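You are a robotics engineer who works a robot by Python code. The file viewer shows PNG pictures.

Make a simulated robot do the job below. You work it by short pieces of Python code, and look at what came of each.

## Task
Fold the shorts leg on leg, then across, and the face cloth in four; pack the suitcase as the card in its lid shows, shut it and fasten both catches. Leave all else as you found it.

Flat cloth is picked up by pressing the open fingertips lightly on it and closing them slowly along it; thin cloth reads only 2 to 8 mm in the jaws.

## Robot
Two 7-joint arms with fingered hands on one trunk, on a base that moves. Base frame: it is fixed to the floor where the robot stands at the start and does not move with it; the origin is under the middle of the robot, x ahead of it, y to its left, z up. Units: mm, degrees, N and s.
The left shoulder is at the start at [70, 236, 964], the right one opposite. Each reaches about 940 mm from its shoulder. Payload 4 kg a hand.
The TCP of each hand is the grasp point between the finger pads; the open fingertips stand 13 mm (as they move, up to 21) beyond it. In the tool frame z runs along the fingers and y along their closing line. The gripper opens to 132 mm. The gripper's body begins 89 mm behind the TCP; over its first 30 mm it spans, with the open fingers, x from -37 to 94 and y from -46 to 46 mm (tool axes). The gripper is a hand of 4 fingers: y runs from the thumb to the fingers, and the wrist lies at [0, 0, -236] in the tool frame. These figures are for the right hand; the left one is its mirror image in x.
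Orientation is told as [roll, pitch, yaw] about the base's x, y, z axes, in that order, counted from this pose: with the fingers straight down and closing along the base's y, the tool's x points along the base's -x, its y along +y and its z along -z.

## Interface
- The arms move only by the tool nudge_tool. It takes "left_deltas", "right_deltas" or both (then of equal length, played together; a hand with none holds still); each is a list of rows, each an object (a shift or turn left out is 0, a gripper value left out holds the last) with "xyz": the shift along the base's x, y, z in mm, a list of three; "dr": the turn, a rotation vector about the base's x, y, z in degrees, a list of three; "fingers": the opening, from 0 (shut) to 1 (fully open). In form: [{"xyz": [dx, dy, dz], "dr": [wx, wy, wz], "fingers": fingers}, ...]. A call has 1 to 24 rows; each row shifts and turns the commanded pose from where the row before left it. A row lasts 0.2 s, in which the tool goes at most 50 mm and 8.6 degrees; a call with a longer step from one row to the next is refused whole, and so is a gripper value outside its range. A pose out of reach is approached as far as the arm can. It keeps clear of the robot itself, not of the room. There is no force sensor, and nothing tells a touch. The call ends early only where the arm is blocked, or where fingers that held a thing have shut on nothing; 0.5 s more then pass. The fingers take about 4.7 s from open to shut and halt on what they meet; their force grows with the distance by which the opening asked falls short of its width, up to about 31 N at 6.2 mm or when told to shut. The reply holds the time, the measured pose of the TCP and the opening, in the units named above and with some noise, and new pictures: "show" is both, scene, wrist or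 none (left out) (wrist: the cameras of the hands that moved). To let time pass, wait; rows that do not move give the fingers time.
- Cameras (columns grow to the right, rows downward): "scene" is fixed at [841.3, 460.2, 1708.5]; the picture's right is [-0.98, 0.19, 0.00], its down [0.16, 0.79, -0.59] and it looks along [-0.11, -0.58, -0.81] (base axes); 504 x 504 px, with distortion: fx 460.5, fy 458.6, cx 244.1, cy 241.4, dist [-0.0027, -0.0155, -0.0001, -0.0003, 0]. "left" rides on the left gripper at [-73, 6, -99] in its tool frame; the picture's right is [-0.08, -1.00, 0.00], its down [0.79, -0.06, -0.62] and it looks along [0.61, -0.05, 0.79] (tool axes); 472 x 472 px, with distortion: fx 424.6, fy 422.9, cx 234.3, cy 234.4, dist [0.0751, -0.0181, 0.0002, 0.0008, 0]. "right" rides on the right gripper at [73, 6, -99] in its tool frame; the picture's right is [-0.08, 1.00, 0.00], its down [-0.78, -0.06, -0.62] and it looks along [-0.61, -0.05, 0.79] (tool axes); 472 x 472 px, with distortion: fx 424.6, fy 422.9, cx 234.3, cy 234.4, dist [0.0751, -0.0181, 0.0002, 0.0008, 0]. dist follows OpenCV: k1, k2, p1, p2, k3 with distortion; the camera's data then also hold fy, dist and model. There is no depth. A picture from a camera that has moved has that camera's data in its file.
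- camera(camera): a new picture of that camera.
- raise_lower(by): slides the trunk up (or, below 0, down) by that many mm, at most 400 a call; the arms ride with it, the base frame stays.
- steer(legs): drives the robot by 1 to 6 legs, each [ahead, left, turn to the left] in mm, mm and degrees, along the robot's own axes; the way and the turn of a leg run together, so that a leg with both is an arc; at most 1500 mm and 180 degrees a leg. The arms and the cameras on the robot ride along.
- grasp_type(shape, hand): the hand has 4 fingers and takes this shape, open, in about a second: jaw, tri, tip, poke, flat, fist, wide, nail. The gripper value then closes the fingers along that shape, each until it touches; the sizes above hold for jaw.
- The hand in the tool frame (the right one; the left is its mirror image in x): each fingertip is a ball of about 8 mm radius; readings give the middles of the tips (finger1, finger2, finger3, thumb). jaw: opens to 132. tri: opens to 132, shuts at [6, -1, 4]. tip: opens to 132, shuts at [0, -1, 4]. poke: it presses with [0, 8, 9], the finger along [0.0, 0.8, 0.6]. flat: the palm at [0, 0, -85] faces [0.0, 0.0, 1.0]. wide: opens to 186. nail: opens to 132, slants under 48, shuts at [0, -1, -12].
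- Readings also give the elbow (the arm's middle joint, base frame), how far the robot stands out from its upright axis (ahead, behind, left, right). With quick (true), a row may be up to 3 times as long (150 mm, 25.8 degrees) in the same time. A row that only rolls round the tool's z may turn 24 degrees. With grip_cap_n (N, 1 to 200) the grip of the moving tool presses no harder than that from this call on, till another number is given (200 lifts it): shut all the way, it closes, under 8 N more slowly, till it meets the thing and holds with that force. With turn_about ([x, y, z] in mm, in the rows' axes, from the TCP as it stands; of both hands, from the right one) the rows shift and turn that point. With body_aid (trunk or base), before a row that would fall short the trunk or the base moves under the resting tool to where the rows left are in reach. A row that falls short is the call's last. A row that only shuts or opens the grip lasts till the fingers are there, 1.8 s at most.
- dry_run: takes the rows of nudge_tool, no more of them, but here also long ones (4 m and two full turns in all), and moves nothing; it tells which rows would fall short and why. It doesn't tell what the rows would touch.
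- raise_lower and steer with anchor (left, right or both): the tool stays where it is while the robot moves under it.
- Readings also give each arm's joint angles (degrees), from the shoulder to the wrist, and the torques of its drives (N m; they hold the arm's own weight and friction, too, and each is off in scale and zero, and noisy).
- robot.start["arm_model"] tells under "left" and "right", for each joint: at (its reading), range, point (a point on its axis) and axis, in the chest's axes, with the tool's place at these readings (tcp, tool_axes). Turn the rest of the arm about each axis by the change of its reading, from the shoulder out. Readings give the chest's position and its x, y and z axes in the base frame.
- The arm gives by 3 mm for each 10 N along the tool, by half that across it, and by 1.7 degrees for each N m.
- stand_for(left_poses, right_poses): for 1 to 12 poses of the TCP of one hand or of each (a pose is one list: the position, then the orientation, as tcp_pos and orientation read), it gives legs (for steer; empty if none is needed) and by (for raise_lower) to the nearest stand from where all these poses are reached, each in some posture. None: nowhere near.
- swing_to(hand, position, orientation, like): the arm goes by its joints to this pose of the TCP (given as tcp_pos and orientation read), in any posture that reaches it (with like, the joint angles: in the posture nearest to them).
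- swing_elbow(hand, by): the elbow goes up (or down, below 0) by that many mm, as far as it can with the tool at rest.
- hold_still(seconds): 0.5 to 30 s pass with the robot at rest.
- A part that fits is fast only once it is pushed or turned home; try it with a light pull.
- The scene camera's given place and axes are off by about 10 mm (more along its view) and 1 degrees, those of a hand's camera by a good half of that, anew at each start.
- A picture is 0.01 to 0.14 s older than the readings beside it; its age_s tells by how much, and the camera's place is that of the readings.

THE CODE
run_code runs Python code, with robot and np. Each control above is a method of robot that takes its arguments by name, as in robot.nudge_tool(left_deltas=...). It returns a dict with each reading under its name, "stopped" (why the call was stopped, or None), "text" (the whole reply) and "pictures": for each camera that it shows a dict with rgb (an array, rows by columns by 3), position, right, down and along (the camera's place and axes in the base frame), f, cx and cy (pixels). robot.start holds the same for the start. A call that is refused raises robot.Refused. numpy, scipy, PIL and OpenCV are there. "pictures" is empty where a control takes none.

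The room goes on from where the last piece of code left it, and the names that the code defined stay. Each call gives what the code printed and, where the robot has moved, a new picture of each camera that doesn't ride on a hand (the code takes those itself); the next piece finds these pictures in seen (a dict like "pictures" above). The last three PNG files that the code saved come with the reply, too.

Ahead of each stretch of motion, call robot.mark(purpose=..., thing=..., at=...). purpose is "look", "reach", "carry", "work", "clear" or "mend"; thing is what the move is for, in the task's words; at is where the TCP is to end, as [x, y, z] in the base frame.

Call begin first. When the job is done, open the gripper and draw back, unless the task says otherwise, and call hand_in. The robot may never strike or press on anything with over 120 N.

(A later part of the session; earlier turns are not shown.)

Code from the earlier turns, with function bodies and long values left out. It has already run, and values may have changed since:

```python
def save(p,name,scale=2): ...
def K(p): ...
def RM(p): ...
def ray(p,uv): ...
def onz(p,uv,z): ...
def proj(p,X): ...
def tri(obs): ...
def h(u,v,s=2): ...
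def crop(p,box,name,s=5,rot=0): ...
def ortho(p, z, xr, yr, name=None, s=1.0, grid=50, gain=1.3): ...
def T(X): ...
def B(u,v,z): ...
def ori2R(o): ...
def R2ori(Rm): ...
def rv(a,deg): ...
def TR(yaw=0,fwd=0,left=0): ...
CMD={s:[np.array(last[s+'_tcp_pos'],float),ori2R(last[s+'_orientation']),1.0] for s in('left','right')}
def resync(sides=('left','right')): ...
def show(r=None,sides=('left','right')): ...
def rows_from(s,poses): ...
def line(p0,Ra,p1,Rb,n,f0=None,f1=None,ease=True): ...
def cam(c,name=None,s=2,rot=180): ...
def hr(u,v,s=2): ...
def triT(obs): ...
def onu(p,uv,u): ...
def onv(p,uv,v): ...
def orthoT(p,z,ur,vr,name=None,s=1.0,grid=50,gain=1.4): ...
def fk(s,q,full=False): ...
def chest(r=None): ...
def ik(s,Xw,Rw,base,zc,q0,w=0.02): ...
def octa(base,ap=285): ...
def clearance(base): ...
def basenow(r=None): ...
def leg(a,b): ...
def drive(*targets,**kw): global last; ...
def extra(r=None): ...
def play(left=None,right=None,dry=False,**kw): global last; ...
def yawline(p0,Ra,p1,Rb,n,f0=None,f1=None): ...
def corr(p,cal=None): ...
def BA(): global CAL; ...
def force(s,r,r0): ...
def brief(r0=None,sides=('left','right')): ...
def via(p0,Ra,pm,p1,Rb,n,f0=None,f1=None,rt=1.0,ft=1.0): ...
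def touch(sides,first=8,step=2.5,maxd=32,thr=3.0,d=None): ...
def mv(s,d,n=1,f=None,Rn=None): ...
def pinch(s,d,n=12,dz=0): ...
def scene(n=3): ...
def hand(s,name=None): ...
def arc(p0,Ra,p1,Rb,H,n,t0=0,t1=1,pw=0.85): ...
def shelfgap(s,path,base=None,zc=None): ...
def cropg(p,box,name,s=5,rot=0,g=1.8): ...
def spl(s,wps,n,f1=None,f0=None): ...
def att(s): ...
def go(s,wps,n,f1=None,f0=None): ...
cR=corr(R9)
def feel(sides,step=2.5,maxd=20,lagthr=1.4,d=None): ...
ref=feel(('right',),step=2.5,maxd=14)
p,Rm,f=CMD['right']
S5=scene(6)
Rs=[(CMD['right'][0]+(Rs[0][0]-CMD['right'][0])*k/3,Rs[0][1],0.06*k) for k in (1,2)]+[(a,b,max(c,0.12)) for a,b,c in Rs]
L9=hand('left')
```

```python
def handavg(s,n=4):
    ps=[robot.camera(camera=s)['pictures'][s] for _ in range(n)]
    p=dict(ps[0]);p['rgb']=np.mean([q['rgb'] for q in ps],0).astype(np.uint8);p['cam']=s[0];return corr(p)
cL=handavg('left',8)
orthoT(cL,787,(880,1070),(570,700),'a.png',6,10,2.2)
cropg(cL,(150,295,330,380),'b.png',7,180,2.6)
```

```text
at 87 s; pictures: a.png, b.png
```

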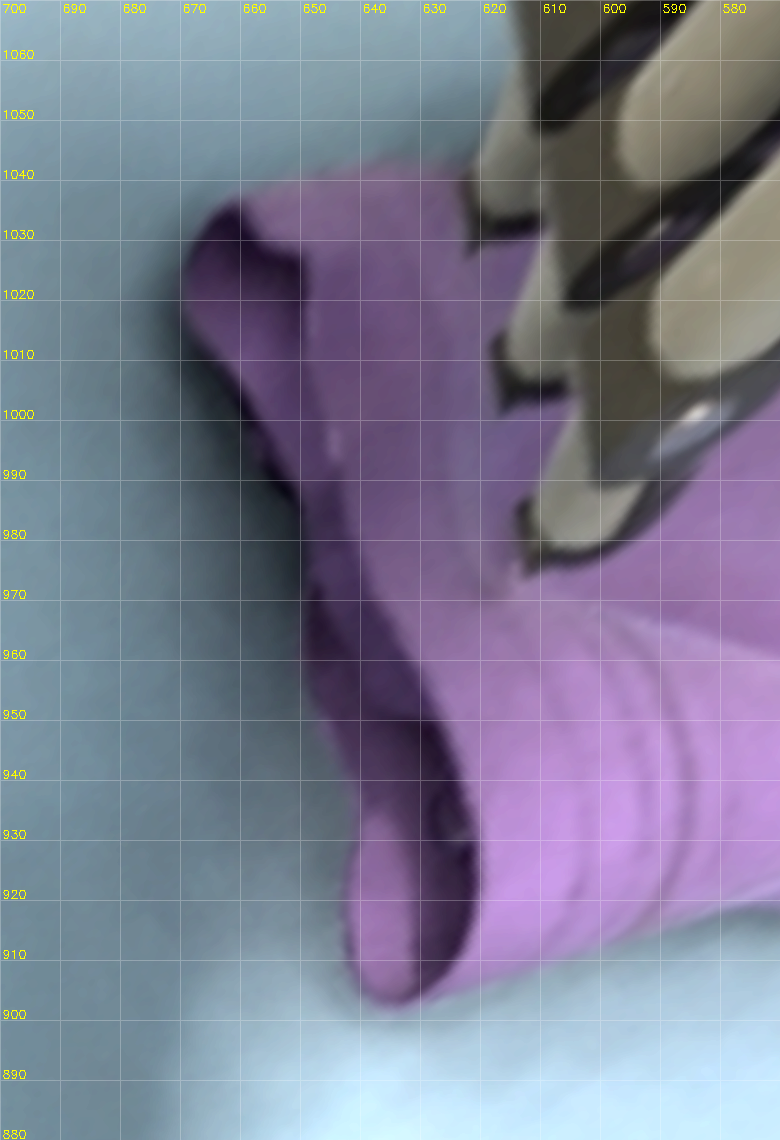

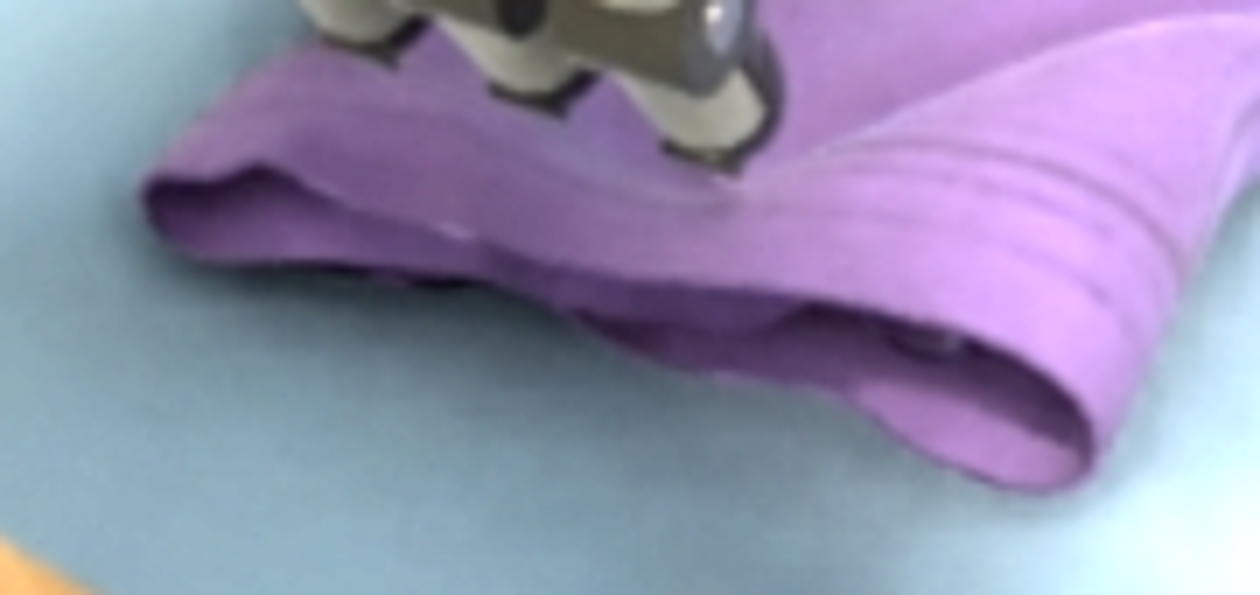

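```python
robot.mark(purpose='work',thing='shorts waistband',at=[float(x) for x in B(972,594,797)])
Rs=go('right',[(971,597,830,9,0,0),(971,595,807,9,0,0)],5)
play(right=Rs);brief(None,('right',))
ref=feel(('right',),step=3,maxd=18,lagthr=3.2)
R9=hand('right','b.png');L9=hand('left');cropg(L9,(60,260,350,472),'a.png',4,180,1.7)
```

```text
r T [972.6 593.1 807.4] err [ 1.6 -1.9  0.4] gap 56.1 F  tipz [5.8 5.8 5.6 4.3] tipy [ 37.3  36.4  37.  -37.2]
r cmd [971. 595. 804.] lag 0.2 F [-0.9 -0.6  0.2]
r cmd [971. 595. 801.] lag 1.5 F [-0.5 -0.2  1.7]
r cmd [971. 595. 798.] lag 2.3 F [-0.8 -0.6  4.3]
r cmd [971. 595. 795.] lag 4.9 F [-1.5 -1.3  9.3]
at 91 s; pictures: scene, b.png, a.png
```

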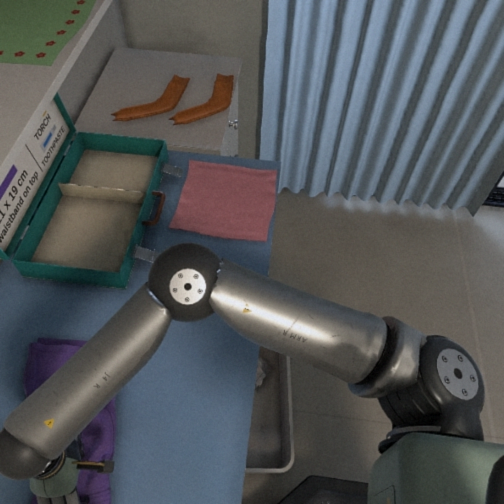

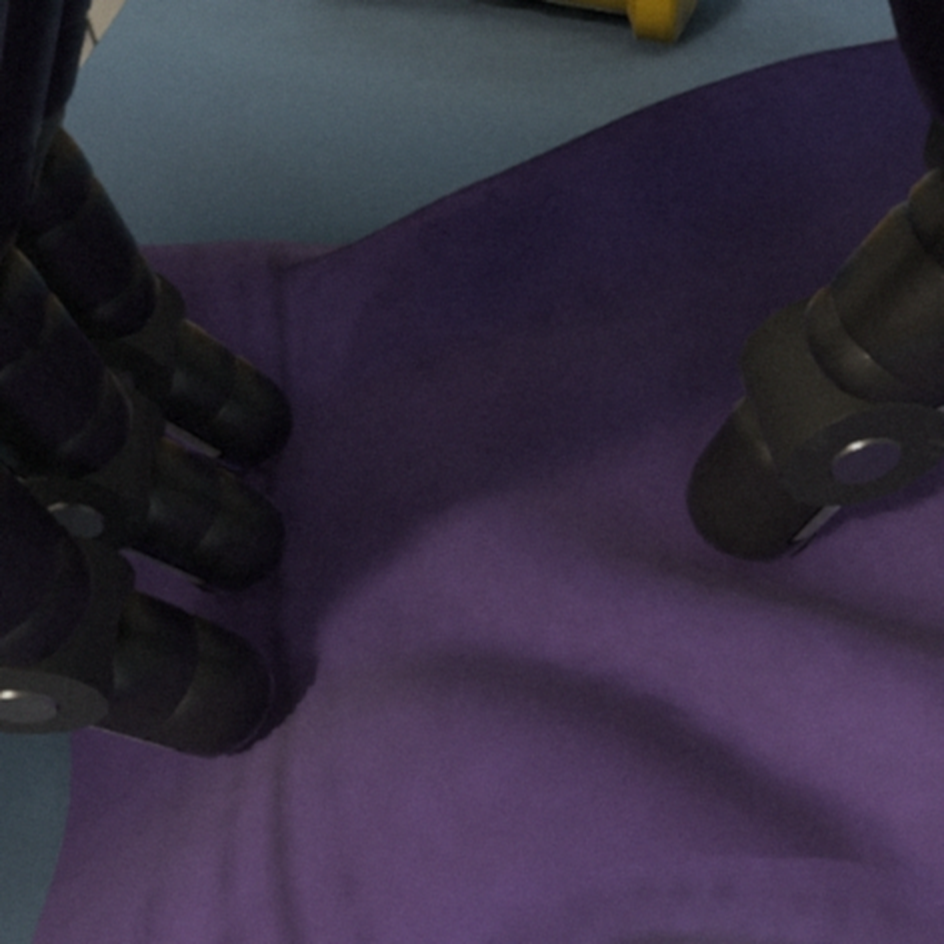

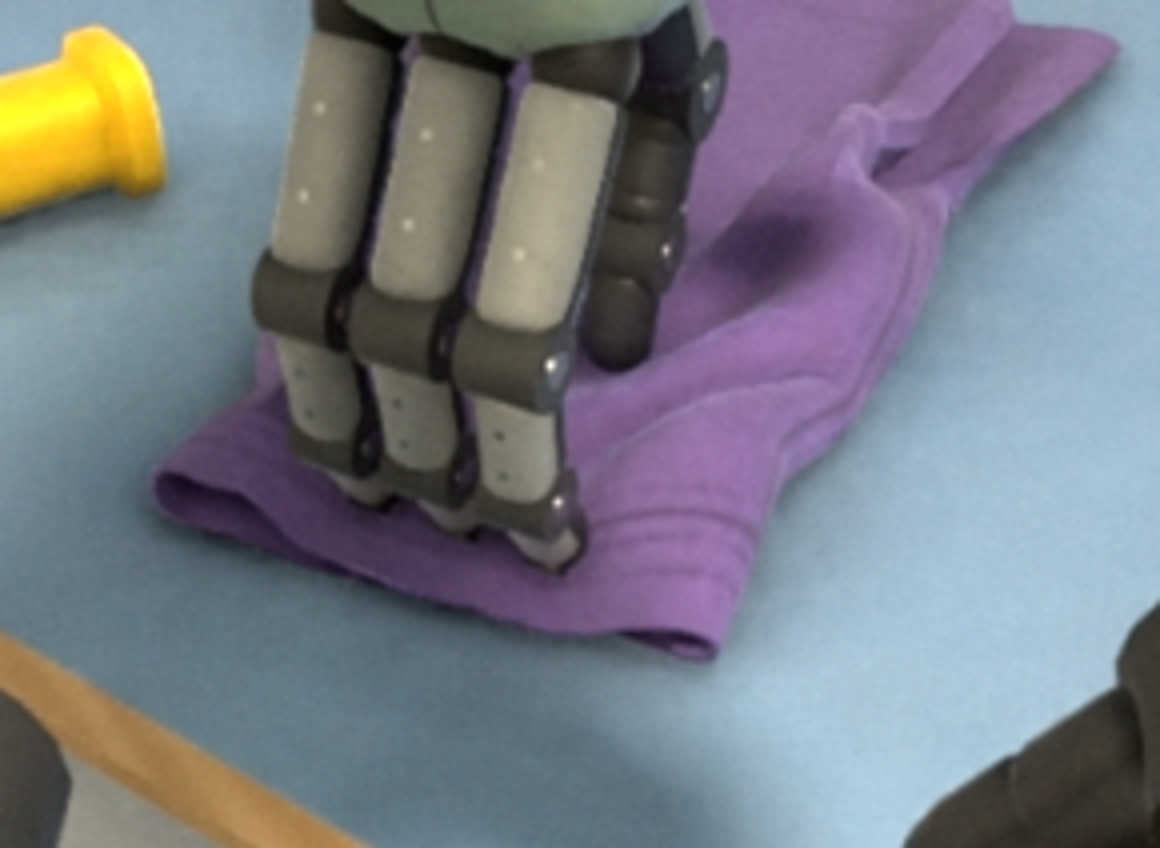

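```python
Rs=go('right',[(971,596,814,9,0,0),(969,610,814,9,0,0),(969,611,803,9,0,0)],6,f1=0.34)
Rs=[(a,b,None if i<1 else 0.34) for i,(a,b,c) in enumerate(Rs)]
play(right=Rs+line(Rs[-1][0],Rs[-1][1],B(969,611,795.5),Rs[-1][1],2));brief(ref,('right',))
L9=hand('left');cropg(L9,(60,260,350,472),'a.png',4,180,1.7)
p,Rm,f=CMD['right']
Rs=line(p,Rm,p+B(0,-3,0),Rm,14,f,0.0,ease=False);Rs+=[(Rs[-1][0],Rs[-1][1],0.0)]*2
play(right=Rs);brief(ref,('right',))
L9=hand('left');cropg(L9,(60,260,350,472),'b.png',4,180,1.7);R9=hand('right','c.png')
```

```text
r T [970.3 610.  799.5] err [ 1.3 -1.   4. ] gap 44.8 F [-1.3 -0.3  6.5] tipz [4.3 5.7 5.1 2.4] tipy [ 29.9  30.2  29.6 -32.1]
r T [970.7 606.9 800.2] err [ 1.7 -1.1  4.7] gap 4.3 F [ 0.5 -1.2  6.7] tipz [1.4 4.6 0.2 0.2] tipy [ 0.  13.7 -0.8 -3.3]
at 98 s; pictures: scene, a.png, b.png, c.png
```

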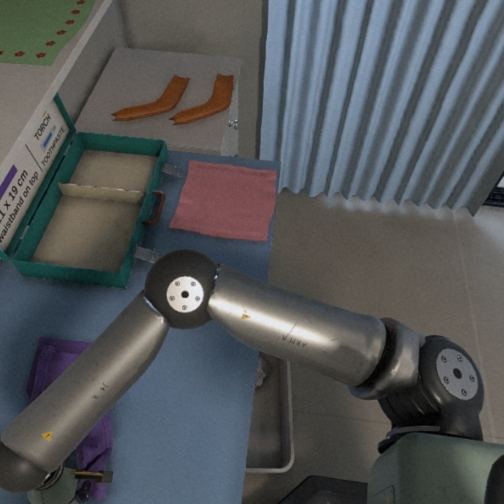

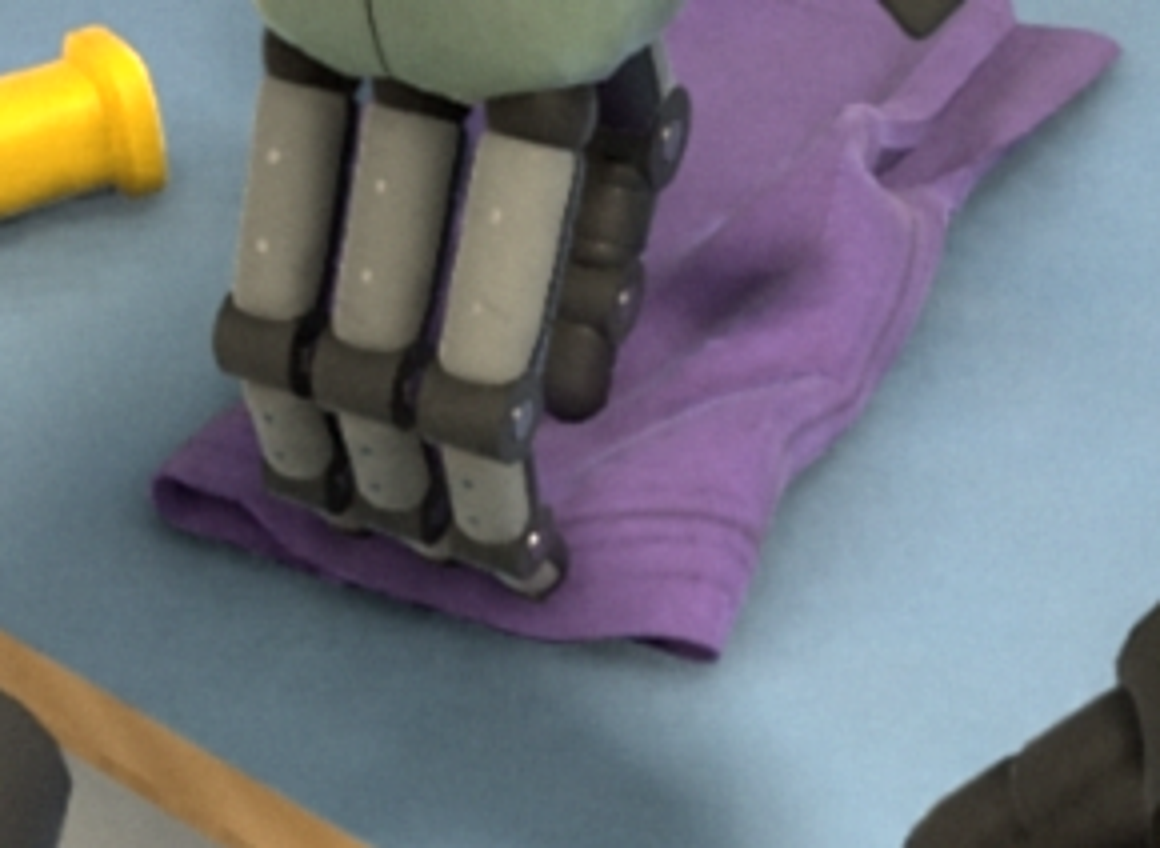

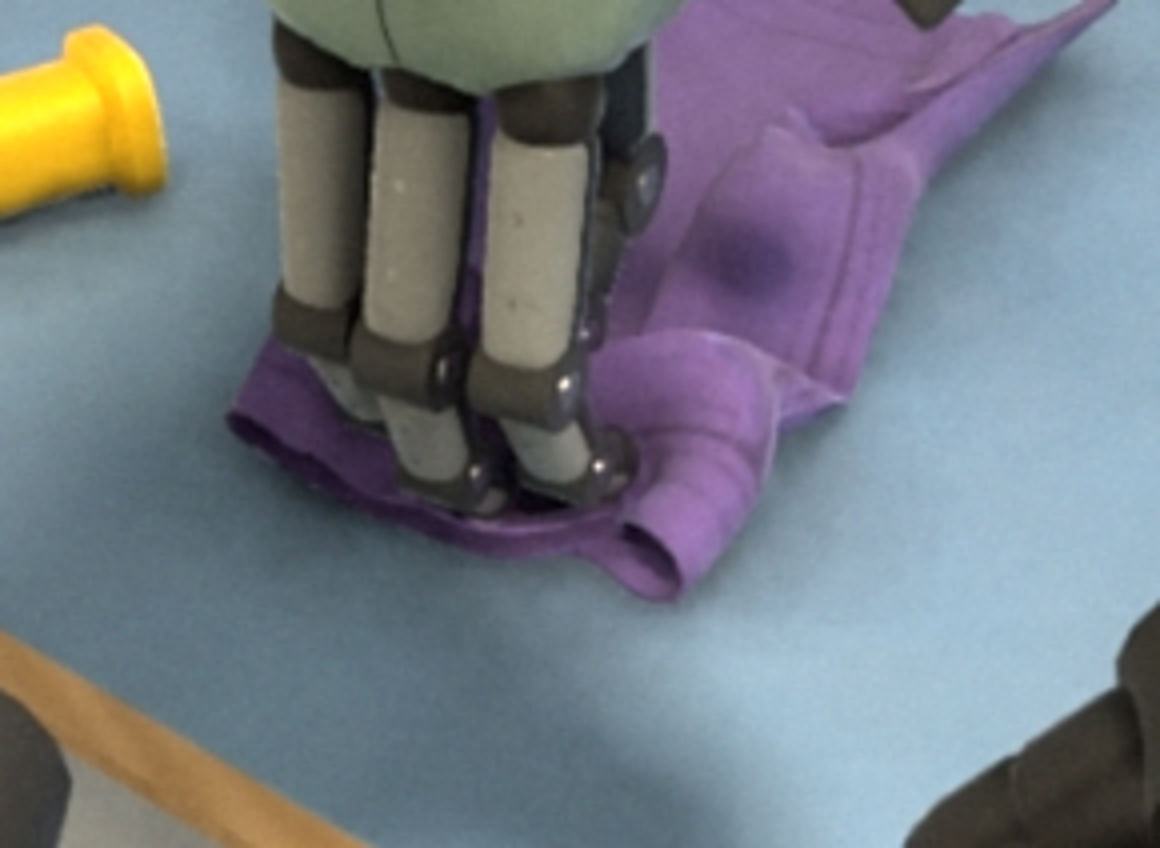

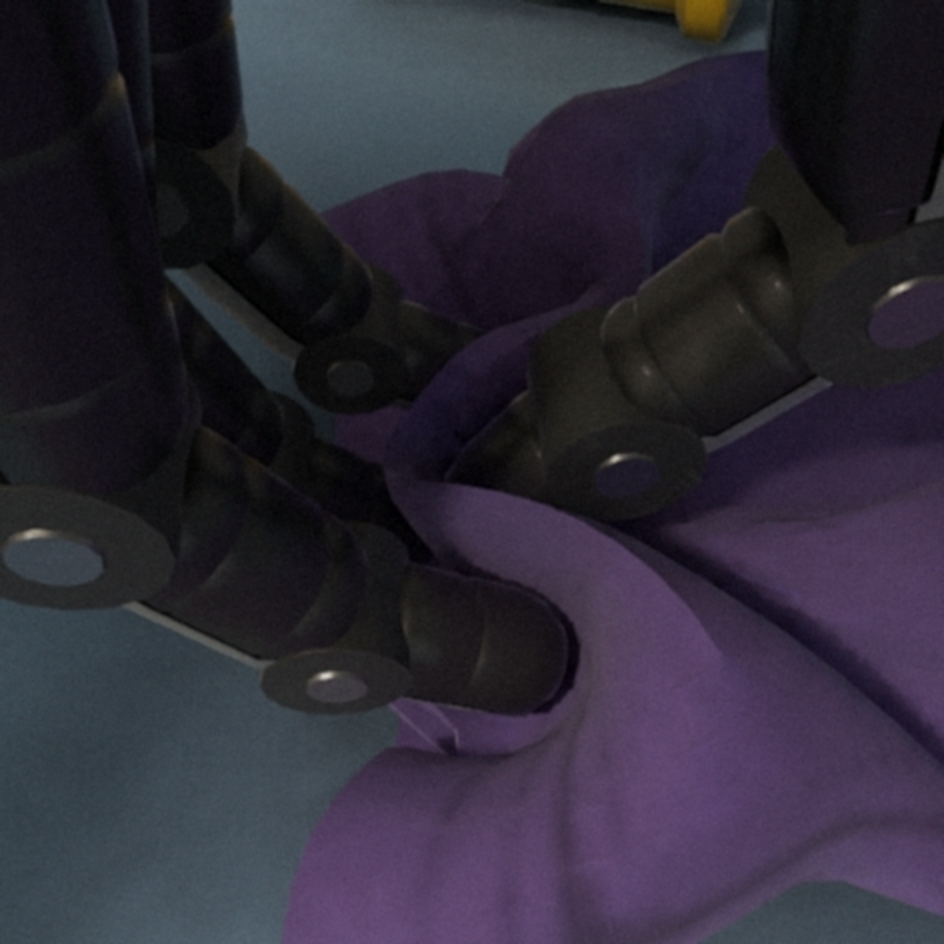

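```python
Rs=go('right',[(970,603,825,9,0,-2),(972,592,850,9,0,-3)],6)
play(right=Rs);brief(ref,('right',))
L9=hand('left');cropg(L9,(60,260,350,472),'a.png',4,180,1.7);R9=hand('right','b.png');S5=scene(6);orthoT(S5,795,(820,1220),(240,680),'c.png',2.3,25,1.9)
```

```text
r T [973.  590.2 850.6] err [ 1.  -1.8  0.6] gap 0.0 F [-1.8 -0.4  1. ] tipz [-0.6  8.3 -0.2 -3.4] tipy [-5.1 16.5 -5.9  2.7]
at 99 s; pictures: scene, a.png, b.png, c.png
```

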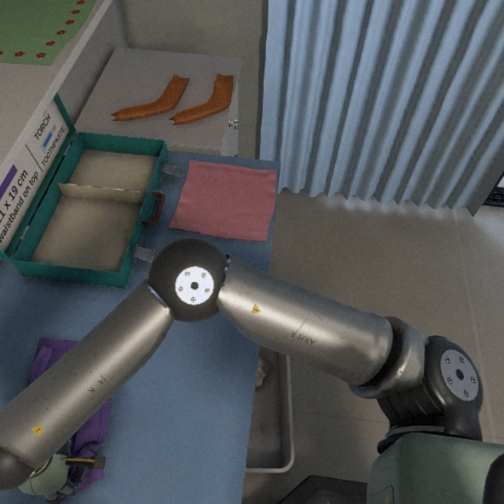

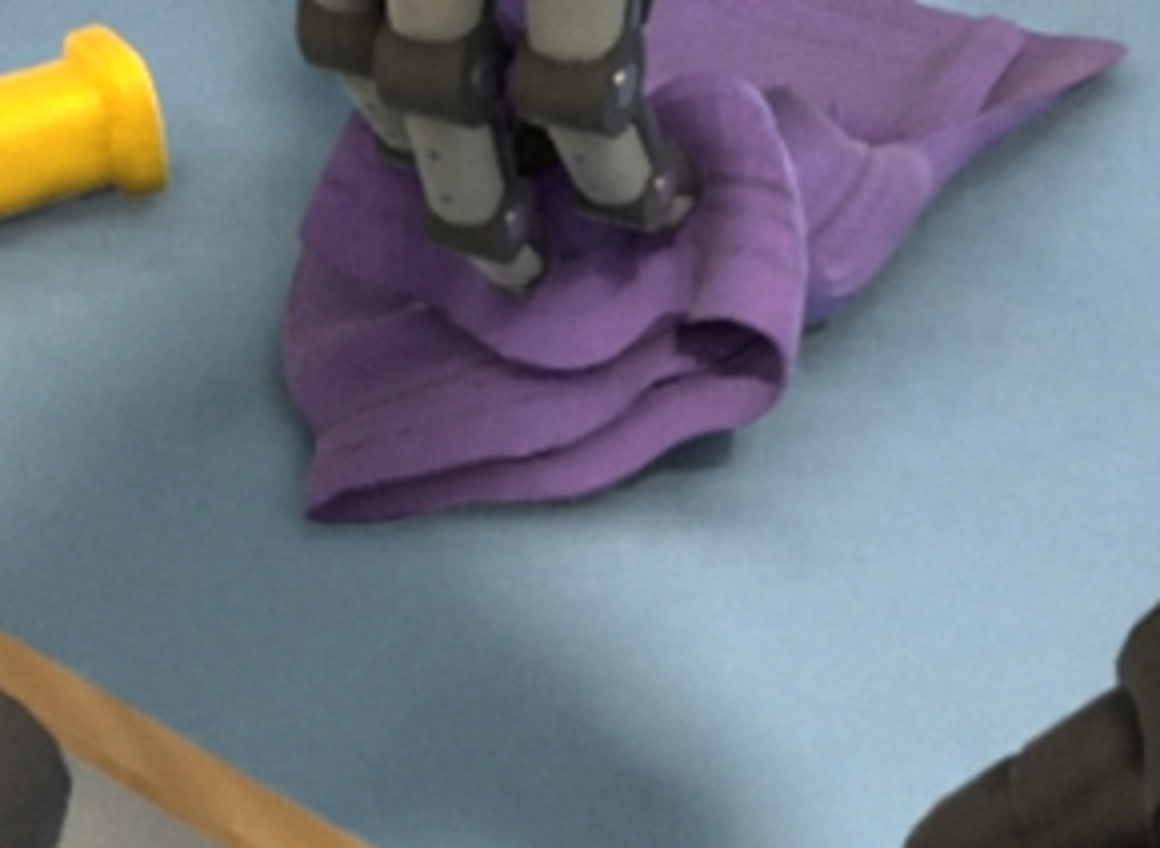

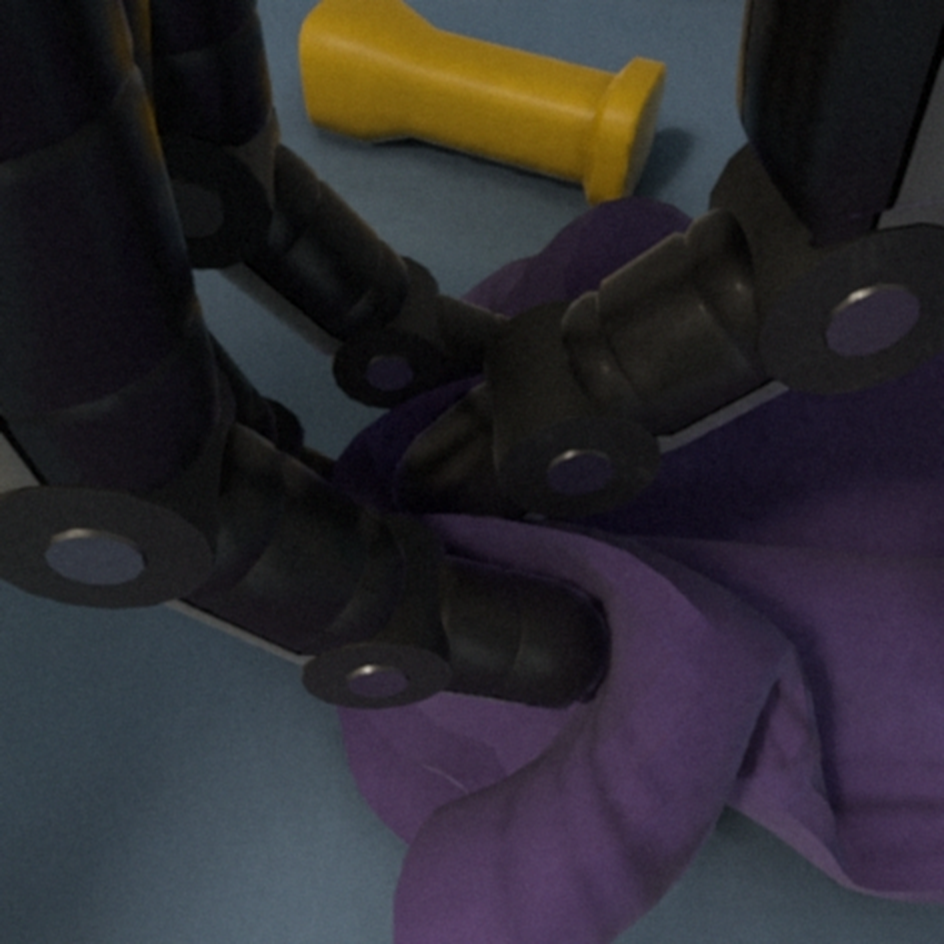

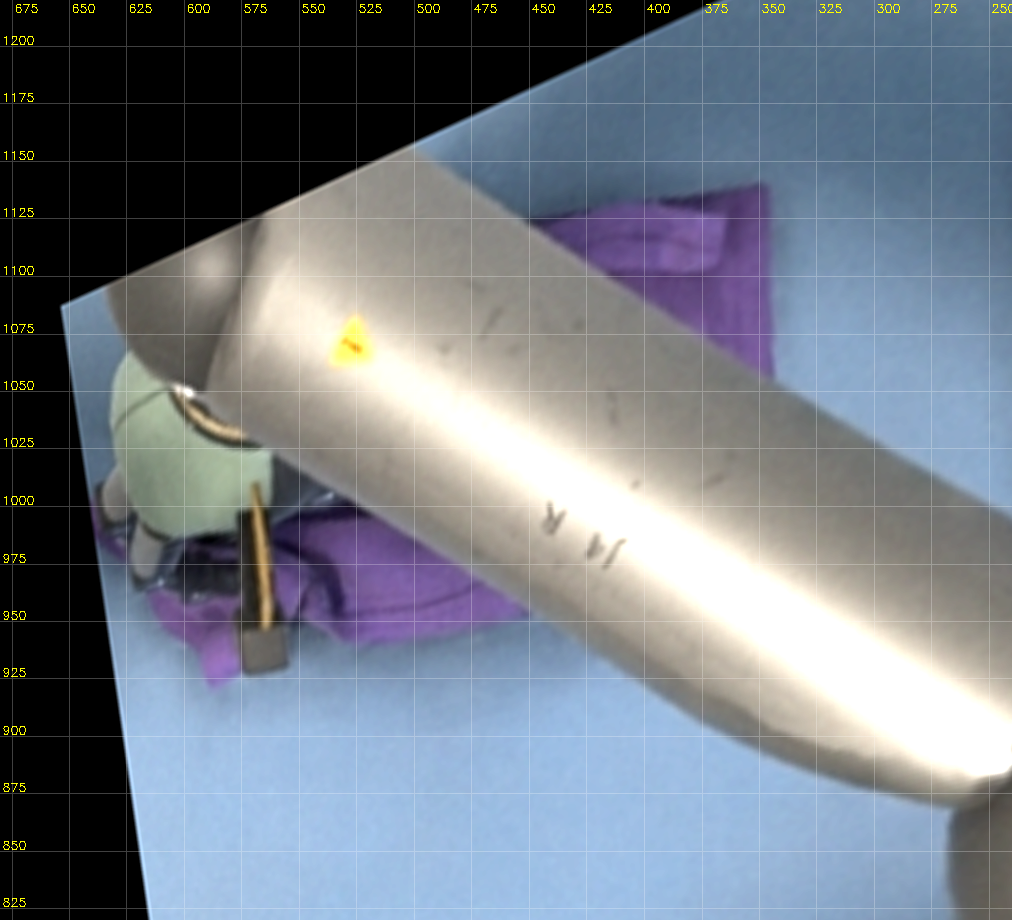

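```python
robot.mark(purpose='mend',thing='shorts waistband',at=[float(x) for x in B(985,575,840)])
Rs=go('right',[(971,600,828,9,0,-1),(969,606,802,9,0,0)],6)
p=Rs[-1][0];Rm=Rs[-1][1]
Rs+=line(p,Rm,B(969,608,800),Rm,11,0.0,0.36,ease=False)
Rs+=line(B(969,608,800),Rm,B(970,607,822),Rm,3)+line(B(970,607,822),Rm,B(988,570,845),Rm,4)
play(right=Rs);brief(None,('right',))
L9=handavg('left');cropg(L9,(40,260,350,472),'a.png',4,180,1.7);R9=hand('right','b.png');S5=scene(6);orthoT(S5,795,(820,1220),(240,680),'c.png',2.3,25,1.9)
print('table end',[T(onz(cR,hr(*uv),784)) for uv in [(328,28),(245,300),(50,935)]],[T(onz(L9,hr(*uv),784)) for uv in [(150,257),(500,462),(790,632)]])
```

```text
r T [989.1 568.5 845.5] err [ 1.1 -1.5  0.5] gap 47.6 F  tipz [4.7 4.8 5.4 4.2] tipy [ 31.5  31.1  31.1 -33.4]
table end [array([1305.7,  713.9,  784. ]), array([1113.7,  713.9,  784. ]), array([921.4, 711. , 784. ])] [array([1091. ,  721.6,  784. ]), array([885.9, 718.5, 784. ]), array([771.8, 716.9, 784. ])]
at 105 s; pictures: scene, a.png, b.png, c.png
```

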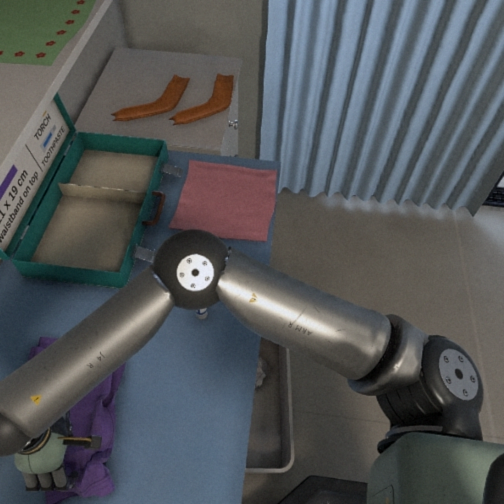

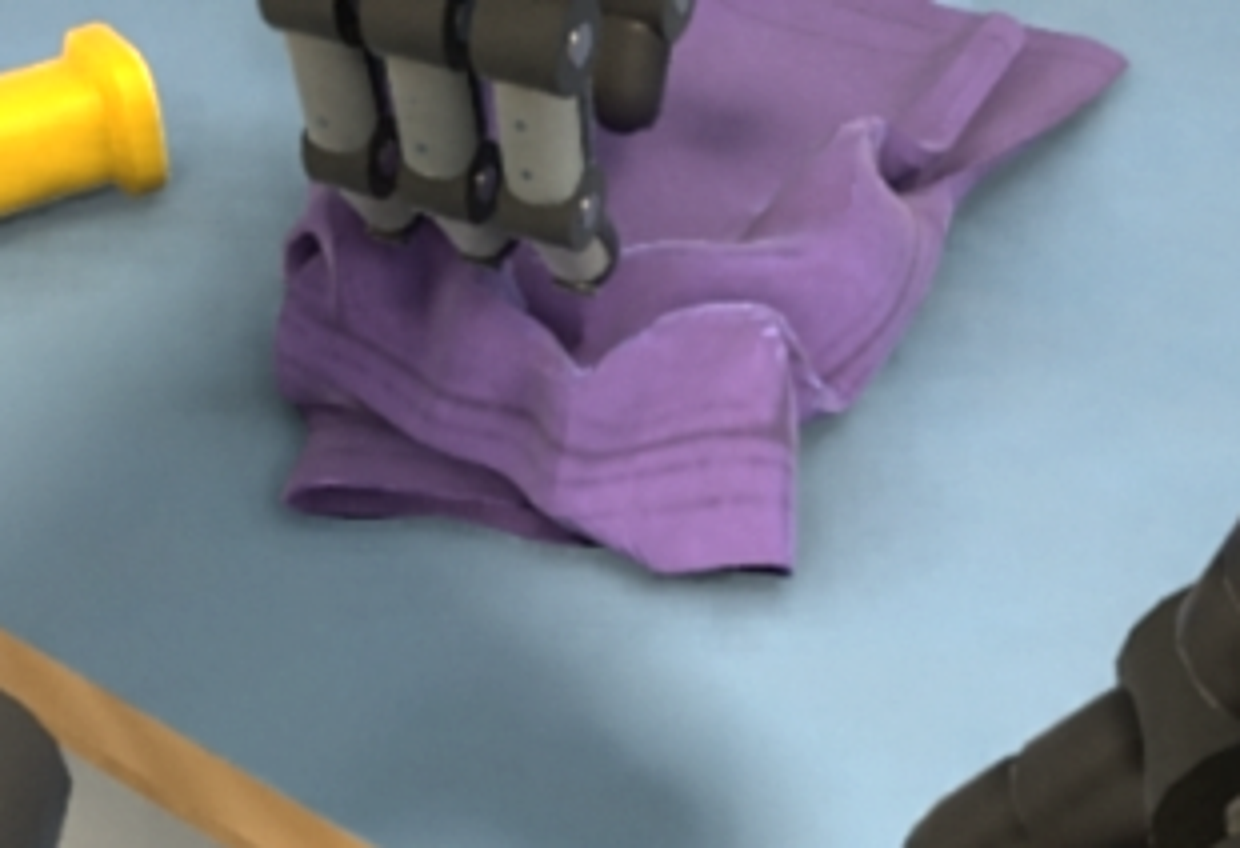

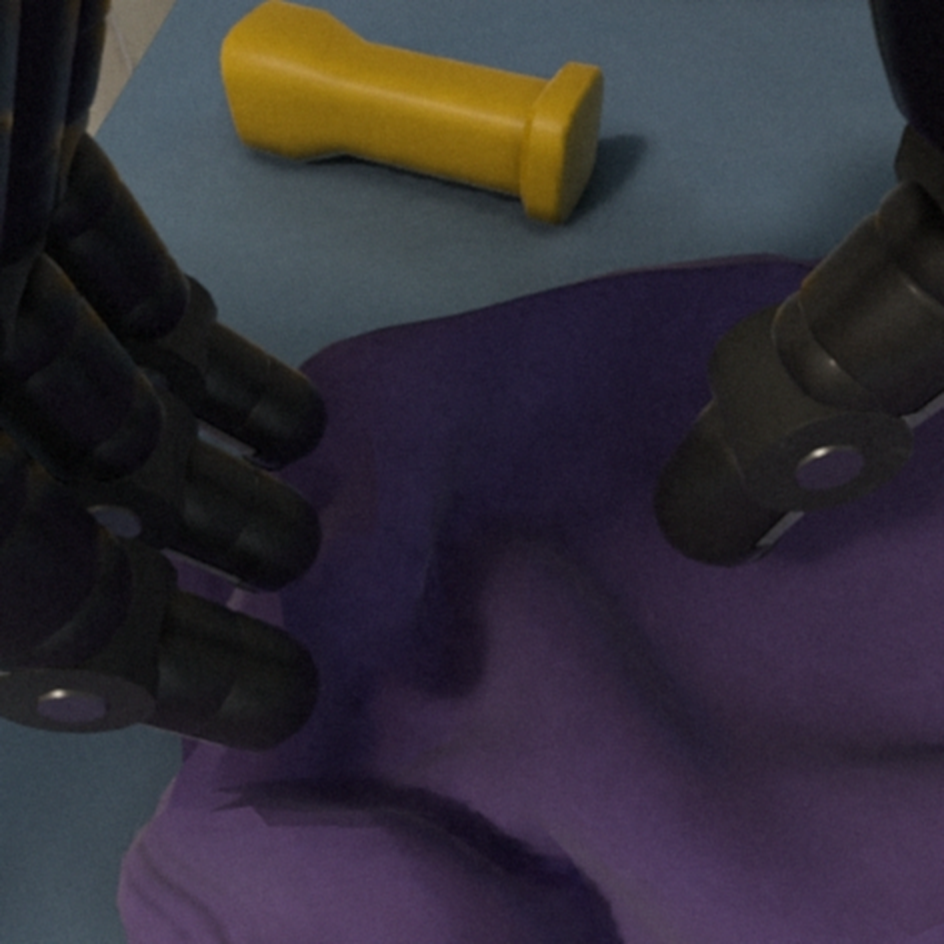

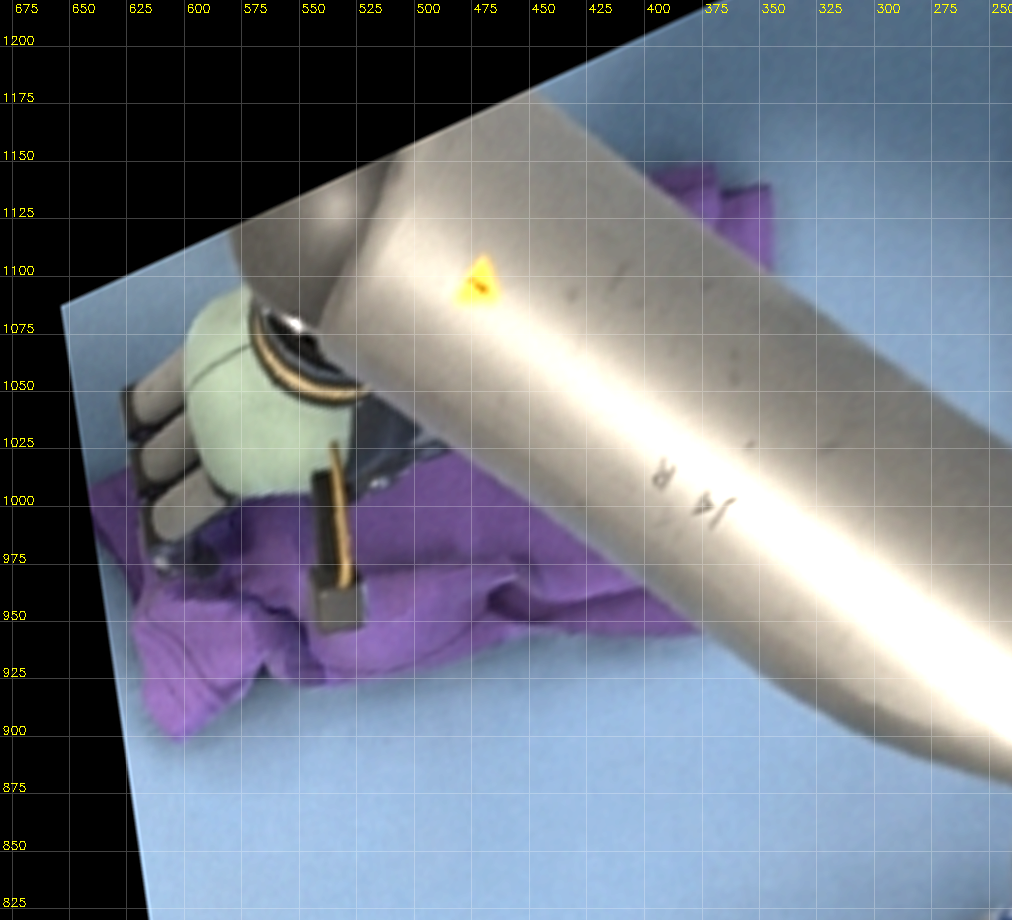

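```python
robot.mark(purpose='mend',thing='shorts',at=[float(x) for x in B(955,650,797)])
Rs=go('right',[(1005,525,845,9,0,0),(1015,500,830,9,0,0),(1015,498,807,9,0,0)],8,f1=0.45)
play(right=Rs);brief(None,('right',))
ref=feel(('right',),step=3.5,maxd=18,lagthr=2.8)
z=T(CMD['right'][0])[2]
Rs=go('right',[(980,575,z,5,0,0)],10)
play(right=Rs);brief(ref,('right',))
L9=hand('left','a.png');R9=hand('right','b.png');S5=scene(6);orthoT(S5,795,(820,1220),(240,680),'c.png',2.3,25,1.9)
```

```text
r T [1016.3  496.9  807.5] err [ 1.3 -1.1  0.5] gap 58.9 F  tipz [4.7 4.6 5.3 4.5] tipy [ 37.   37.6  38.  -39.8]
r cmd [1015.   498.   803.5] lag -0.1 F [-0.1 -0.  -0. ]
r cmd [1015.  498.  800.] lag 0.3 F [-0.4 -0.4  3.2]
r cmd [1015.   498.   796.5] lag 3.0 F [ 1.4 -0.3  7.2]
r T [981.5 573.7 799.8] err [ 1.5 -1.3  3.3] gap 59.1 F [ 2.3 -2.2  5.9] tipz [4.4 4.6 5.2 4.5] tipy [ 38.1  37.6  38.  -39.8]
at 112 s; pictures: scene, a.png, b.png, c.png
```

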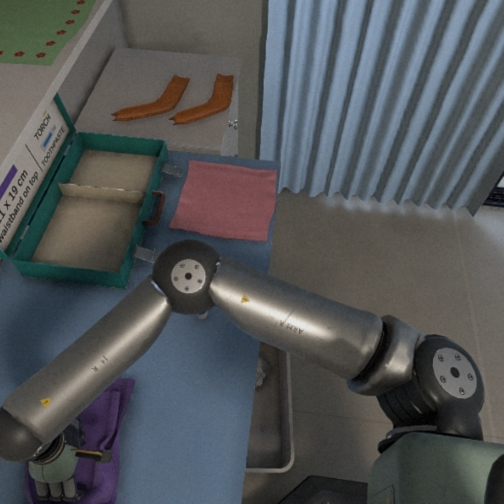

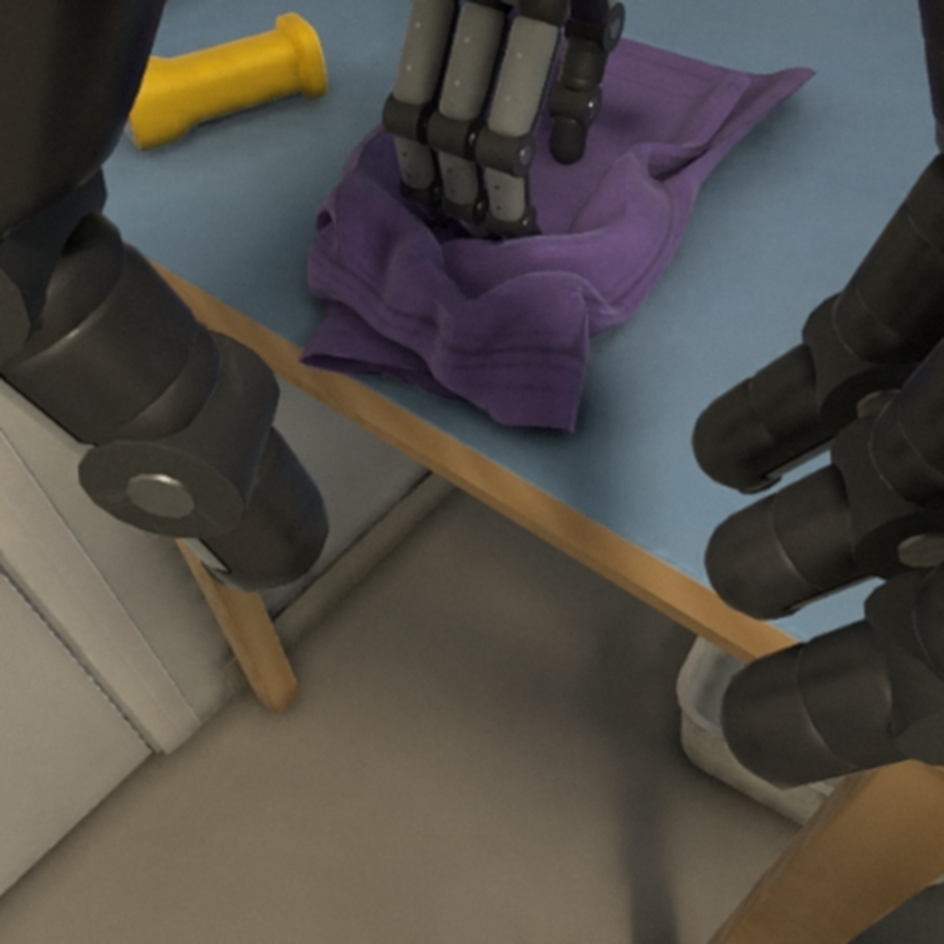

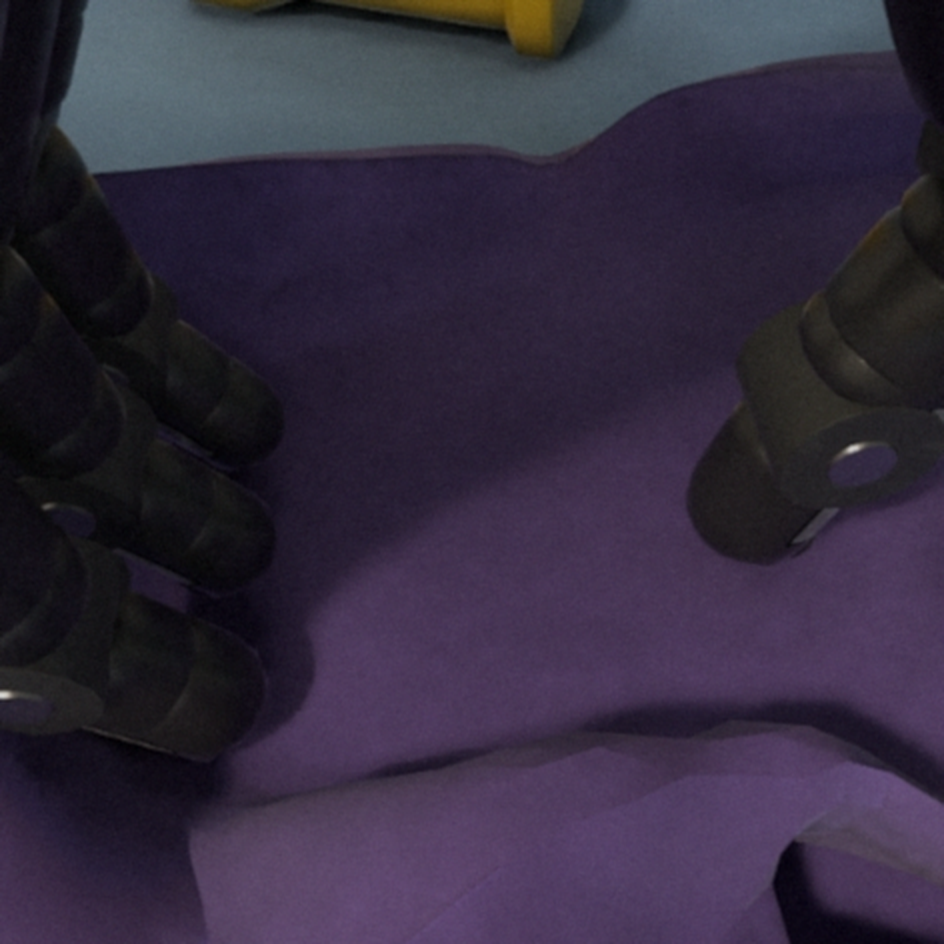

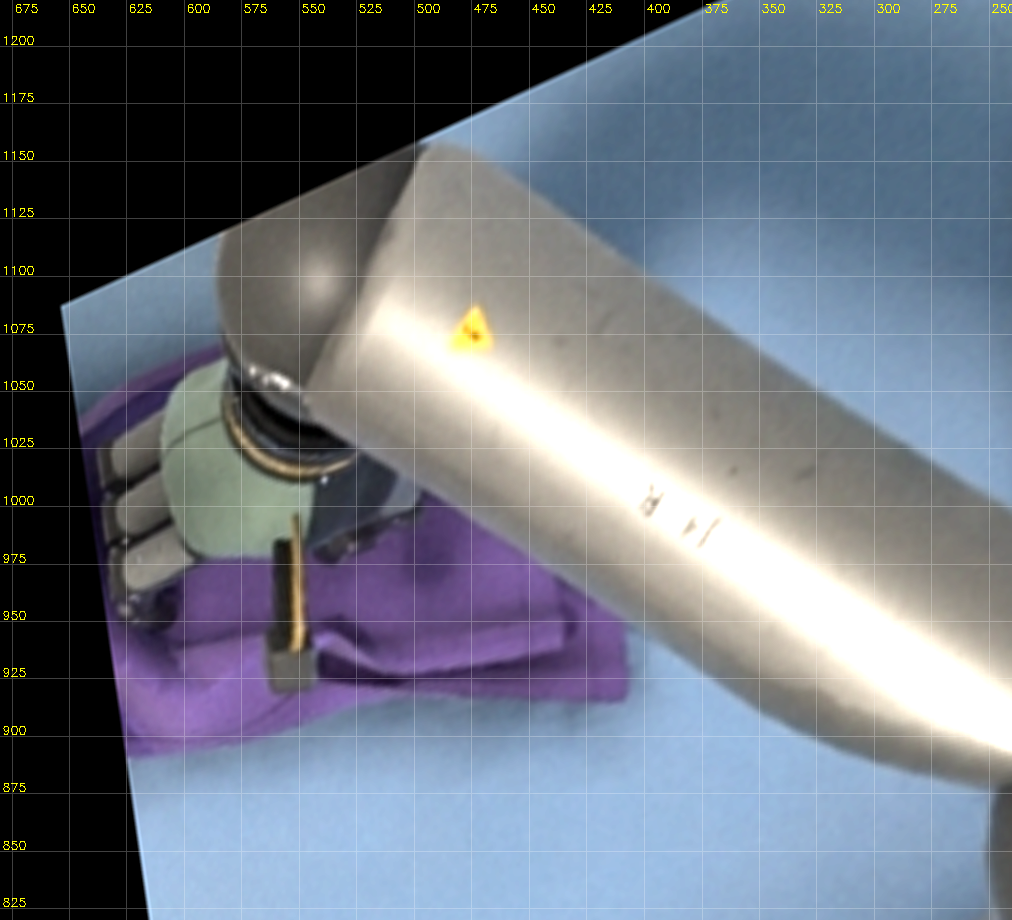

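```python
Rs=go('right',[(958,662,z,1,0,0)],10)
play(right=Rs);brief(ref,('right',))
L9=handavg('left');cropg(L9,(100,150,400,420),'a.png',4,180,1.7);R9=hand('right','b.png')
```

```text
r T [959.4 661.  799.5] err [ 1.4 -1.   3. ] gap 59.5 F [ 2.3 -0.8  6.1] tipz [4.4 4.6 5.2 2.2] tipy [ 38.1  37.6  38.  -39. ]
at 116 s; pictures: scene, a.png, b.png
```

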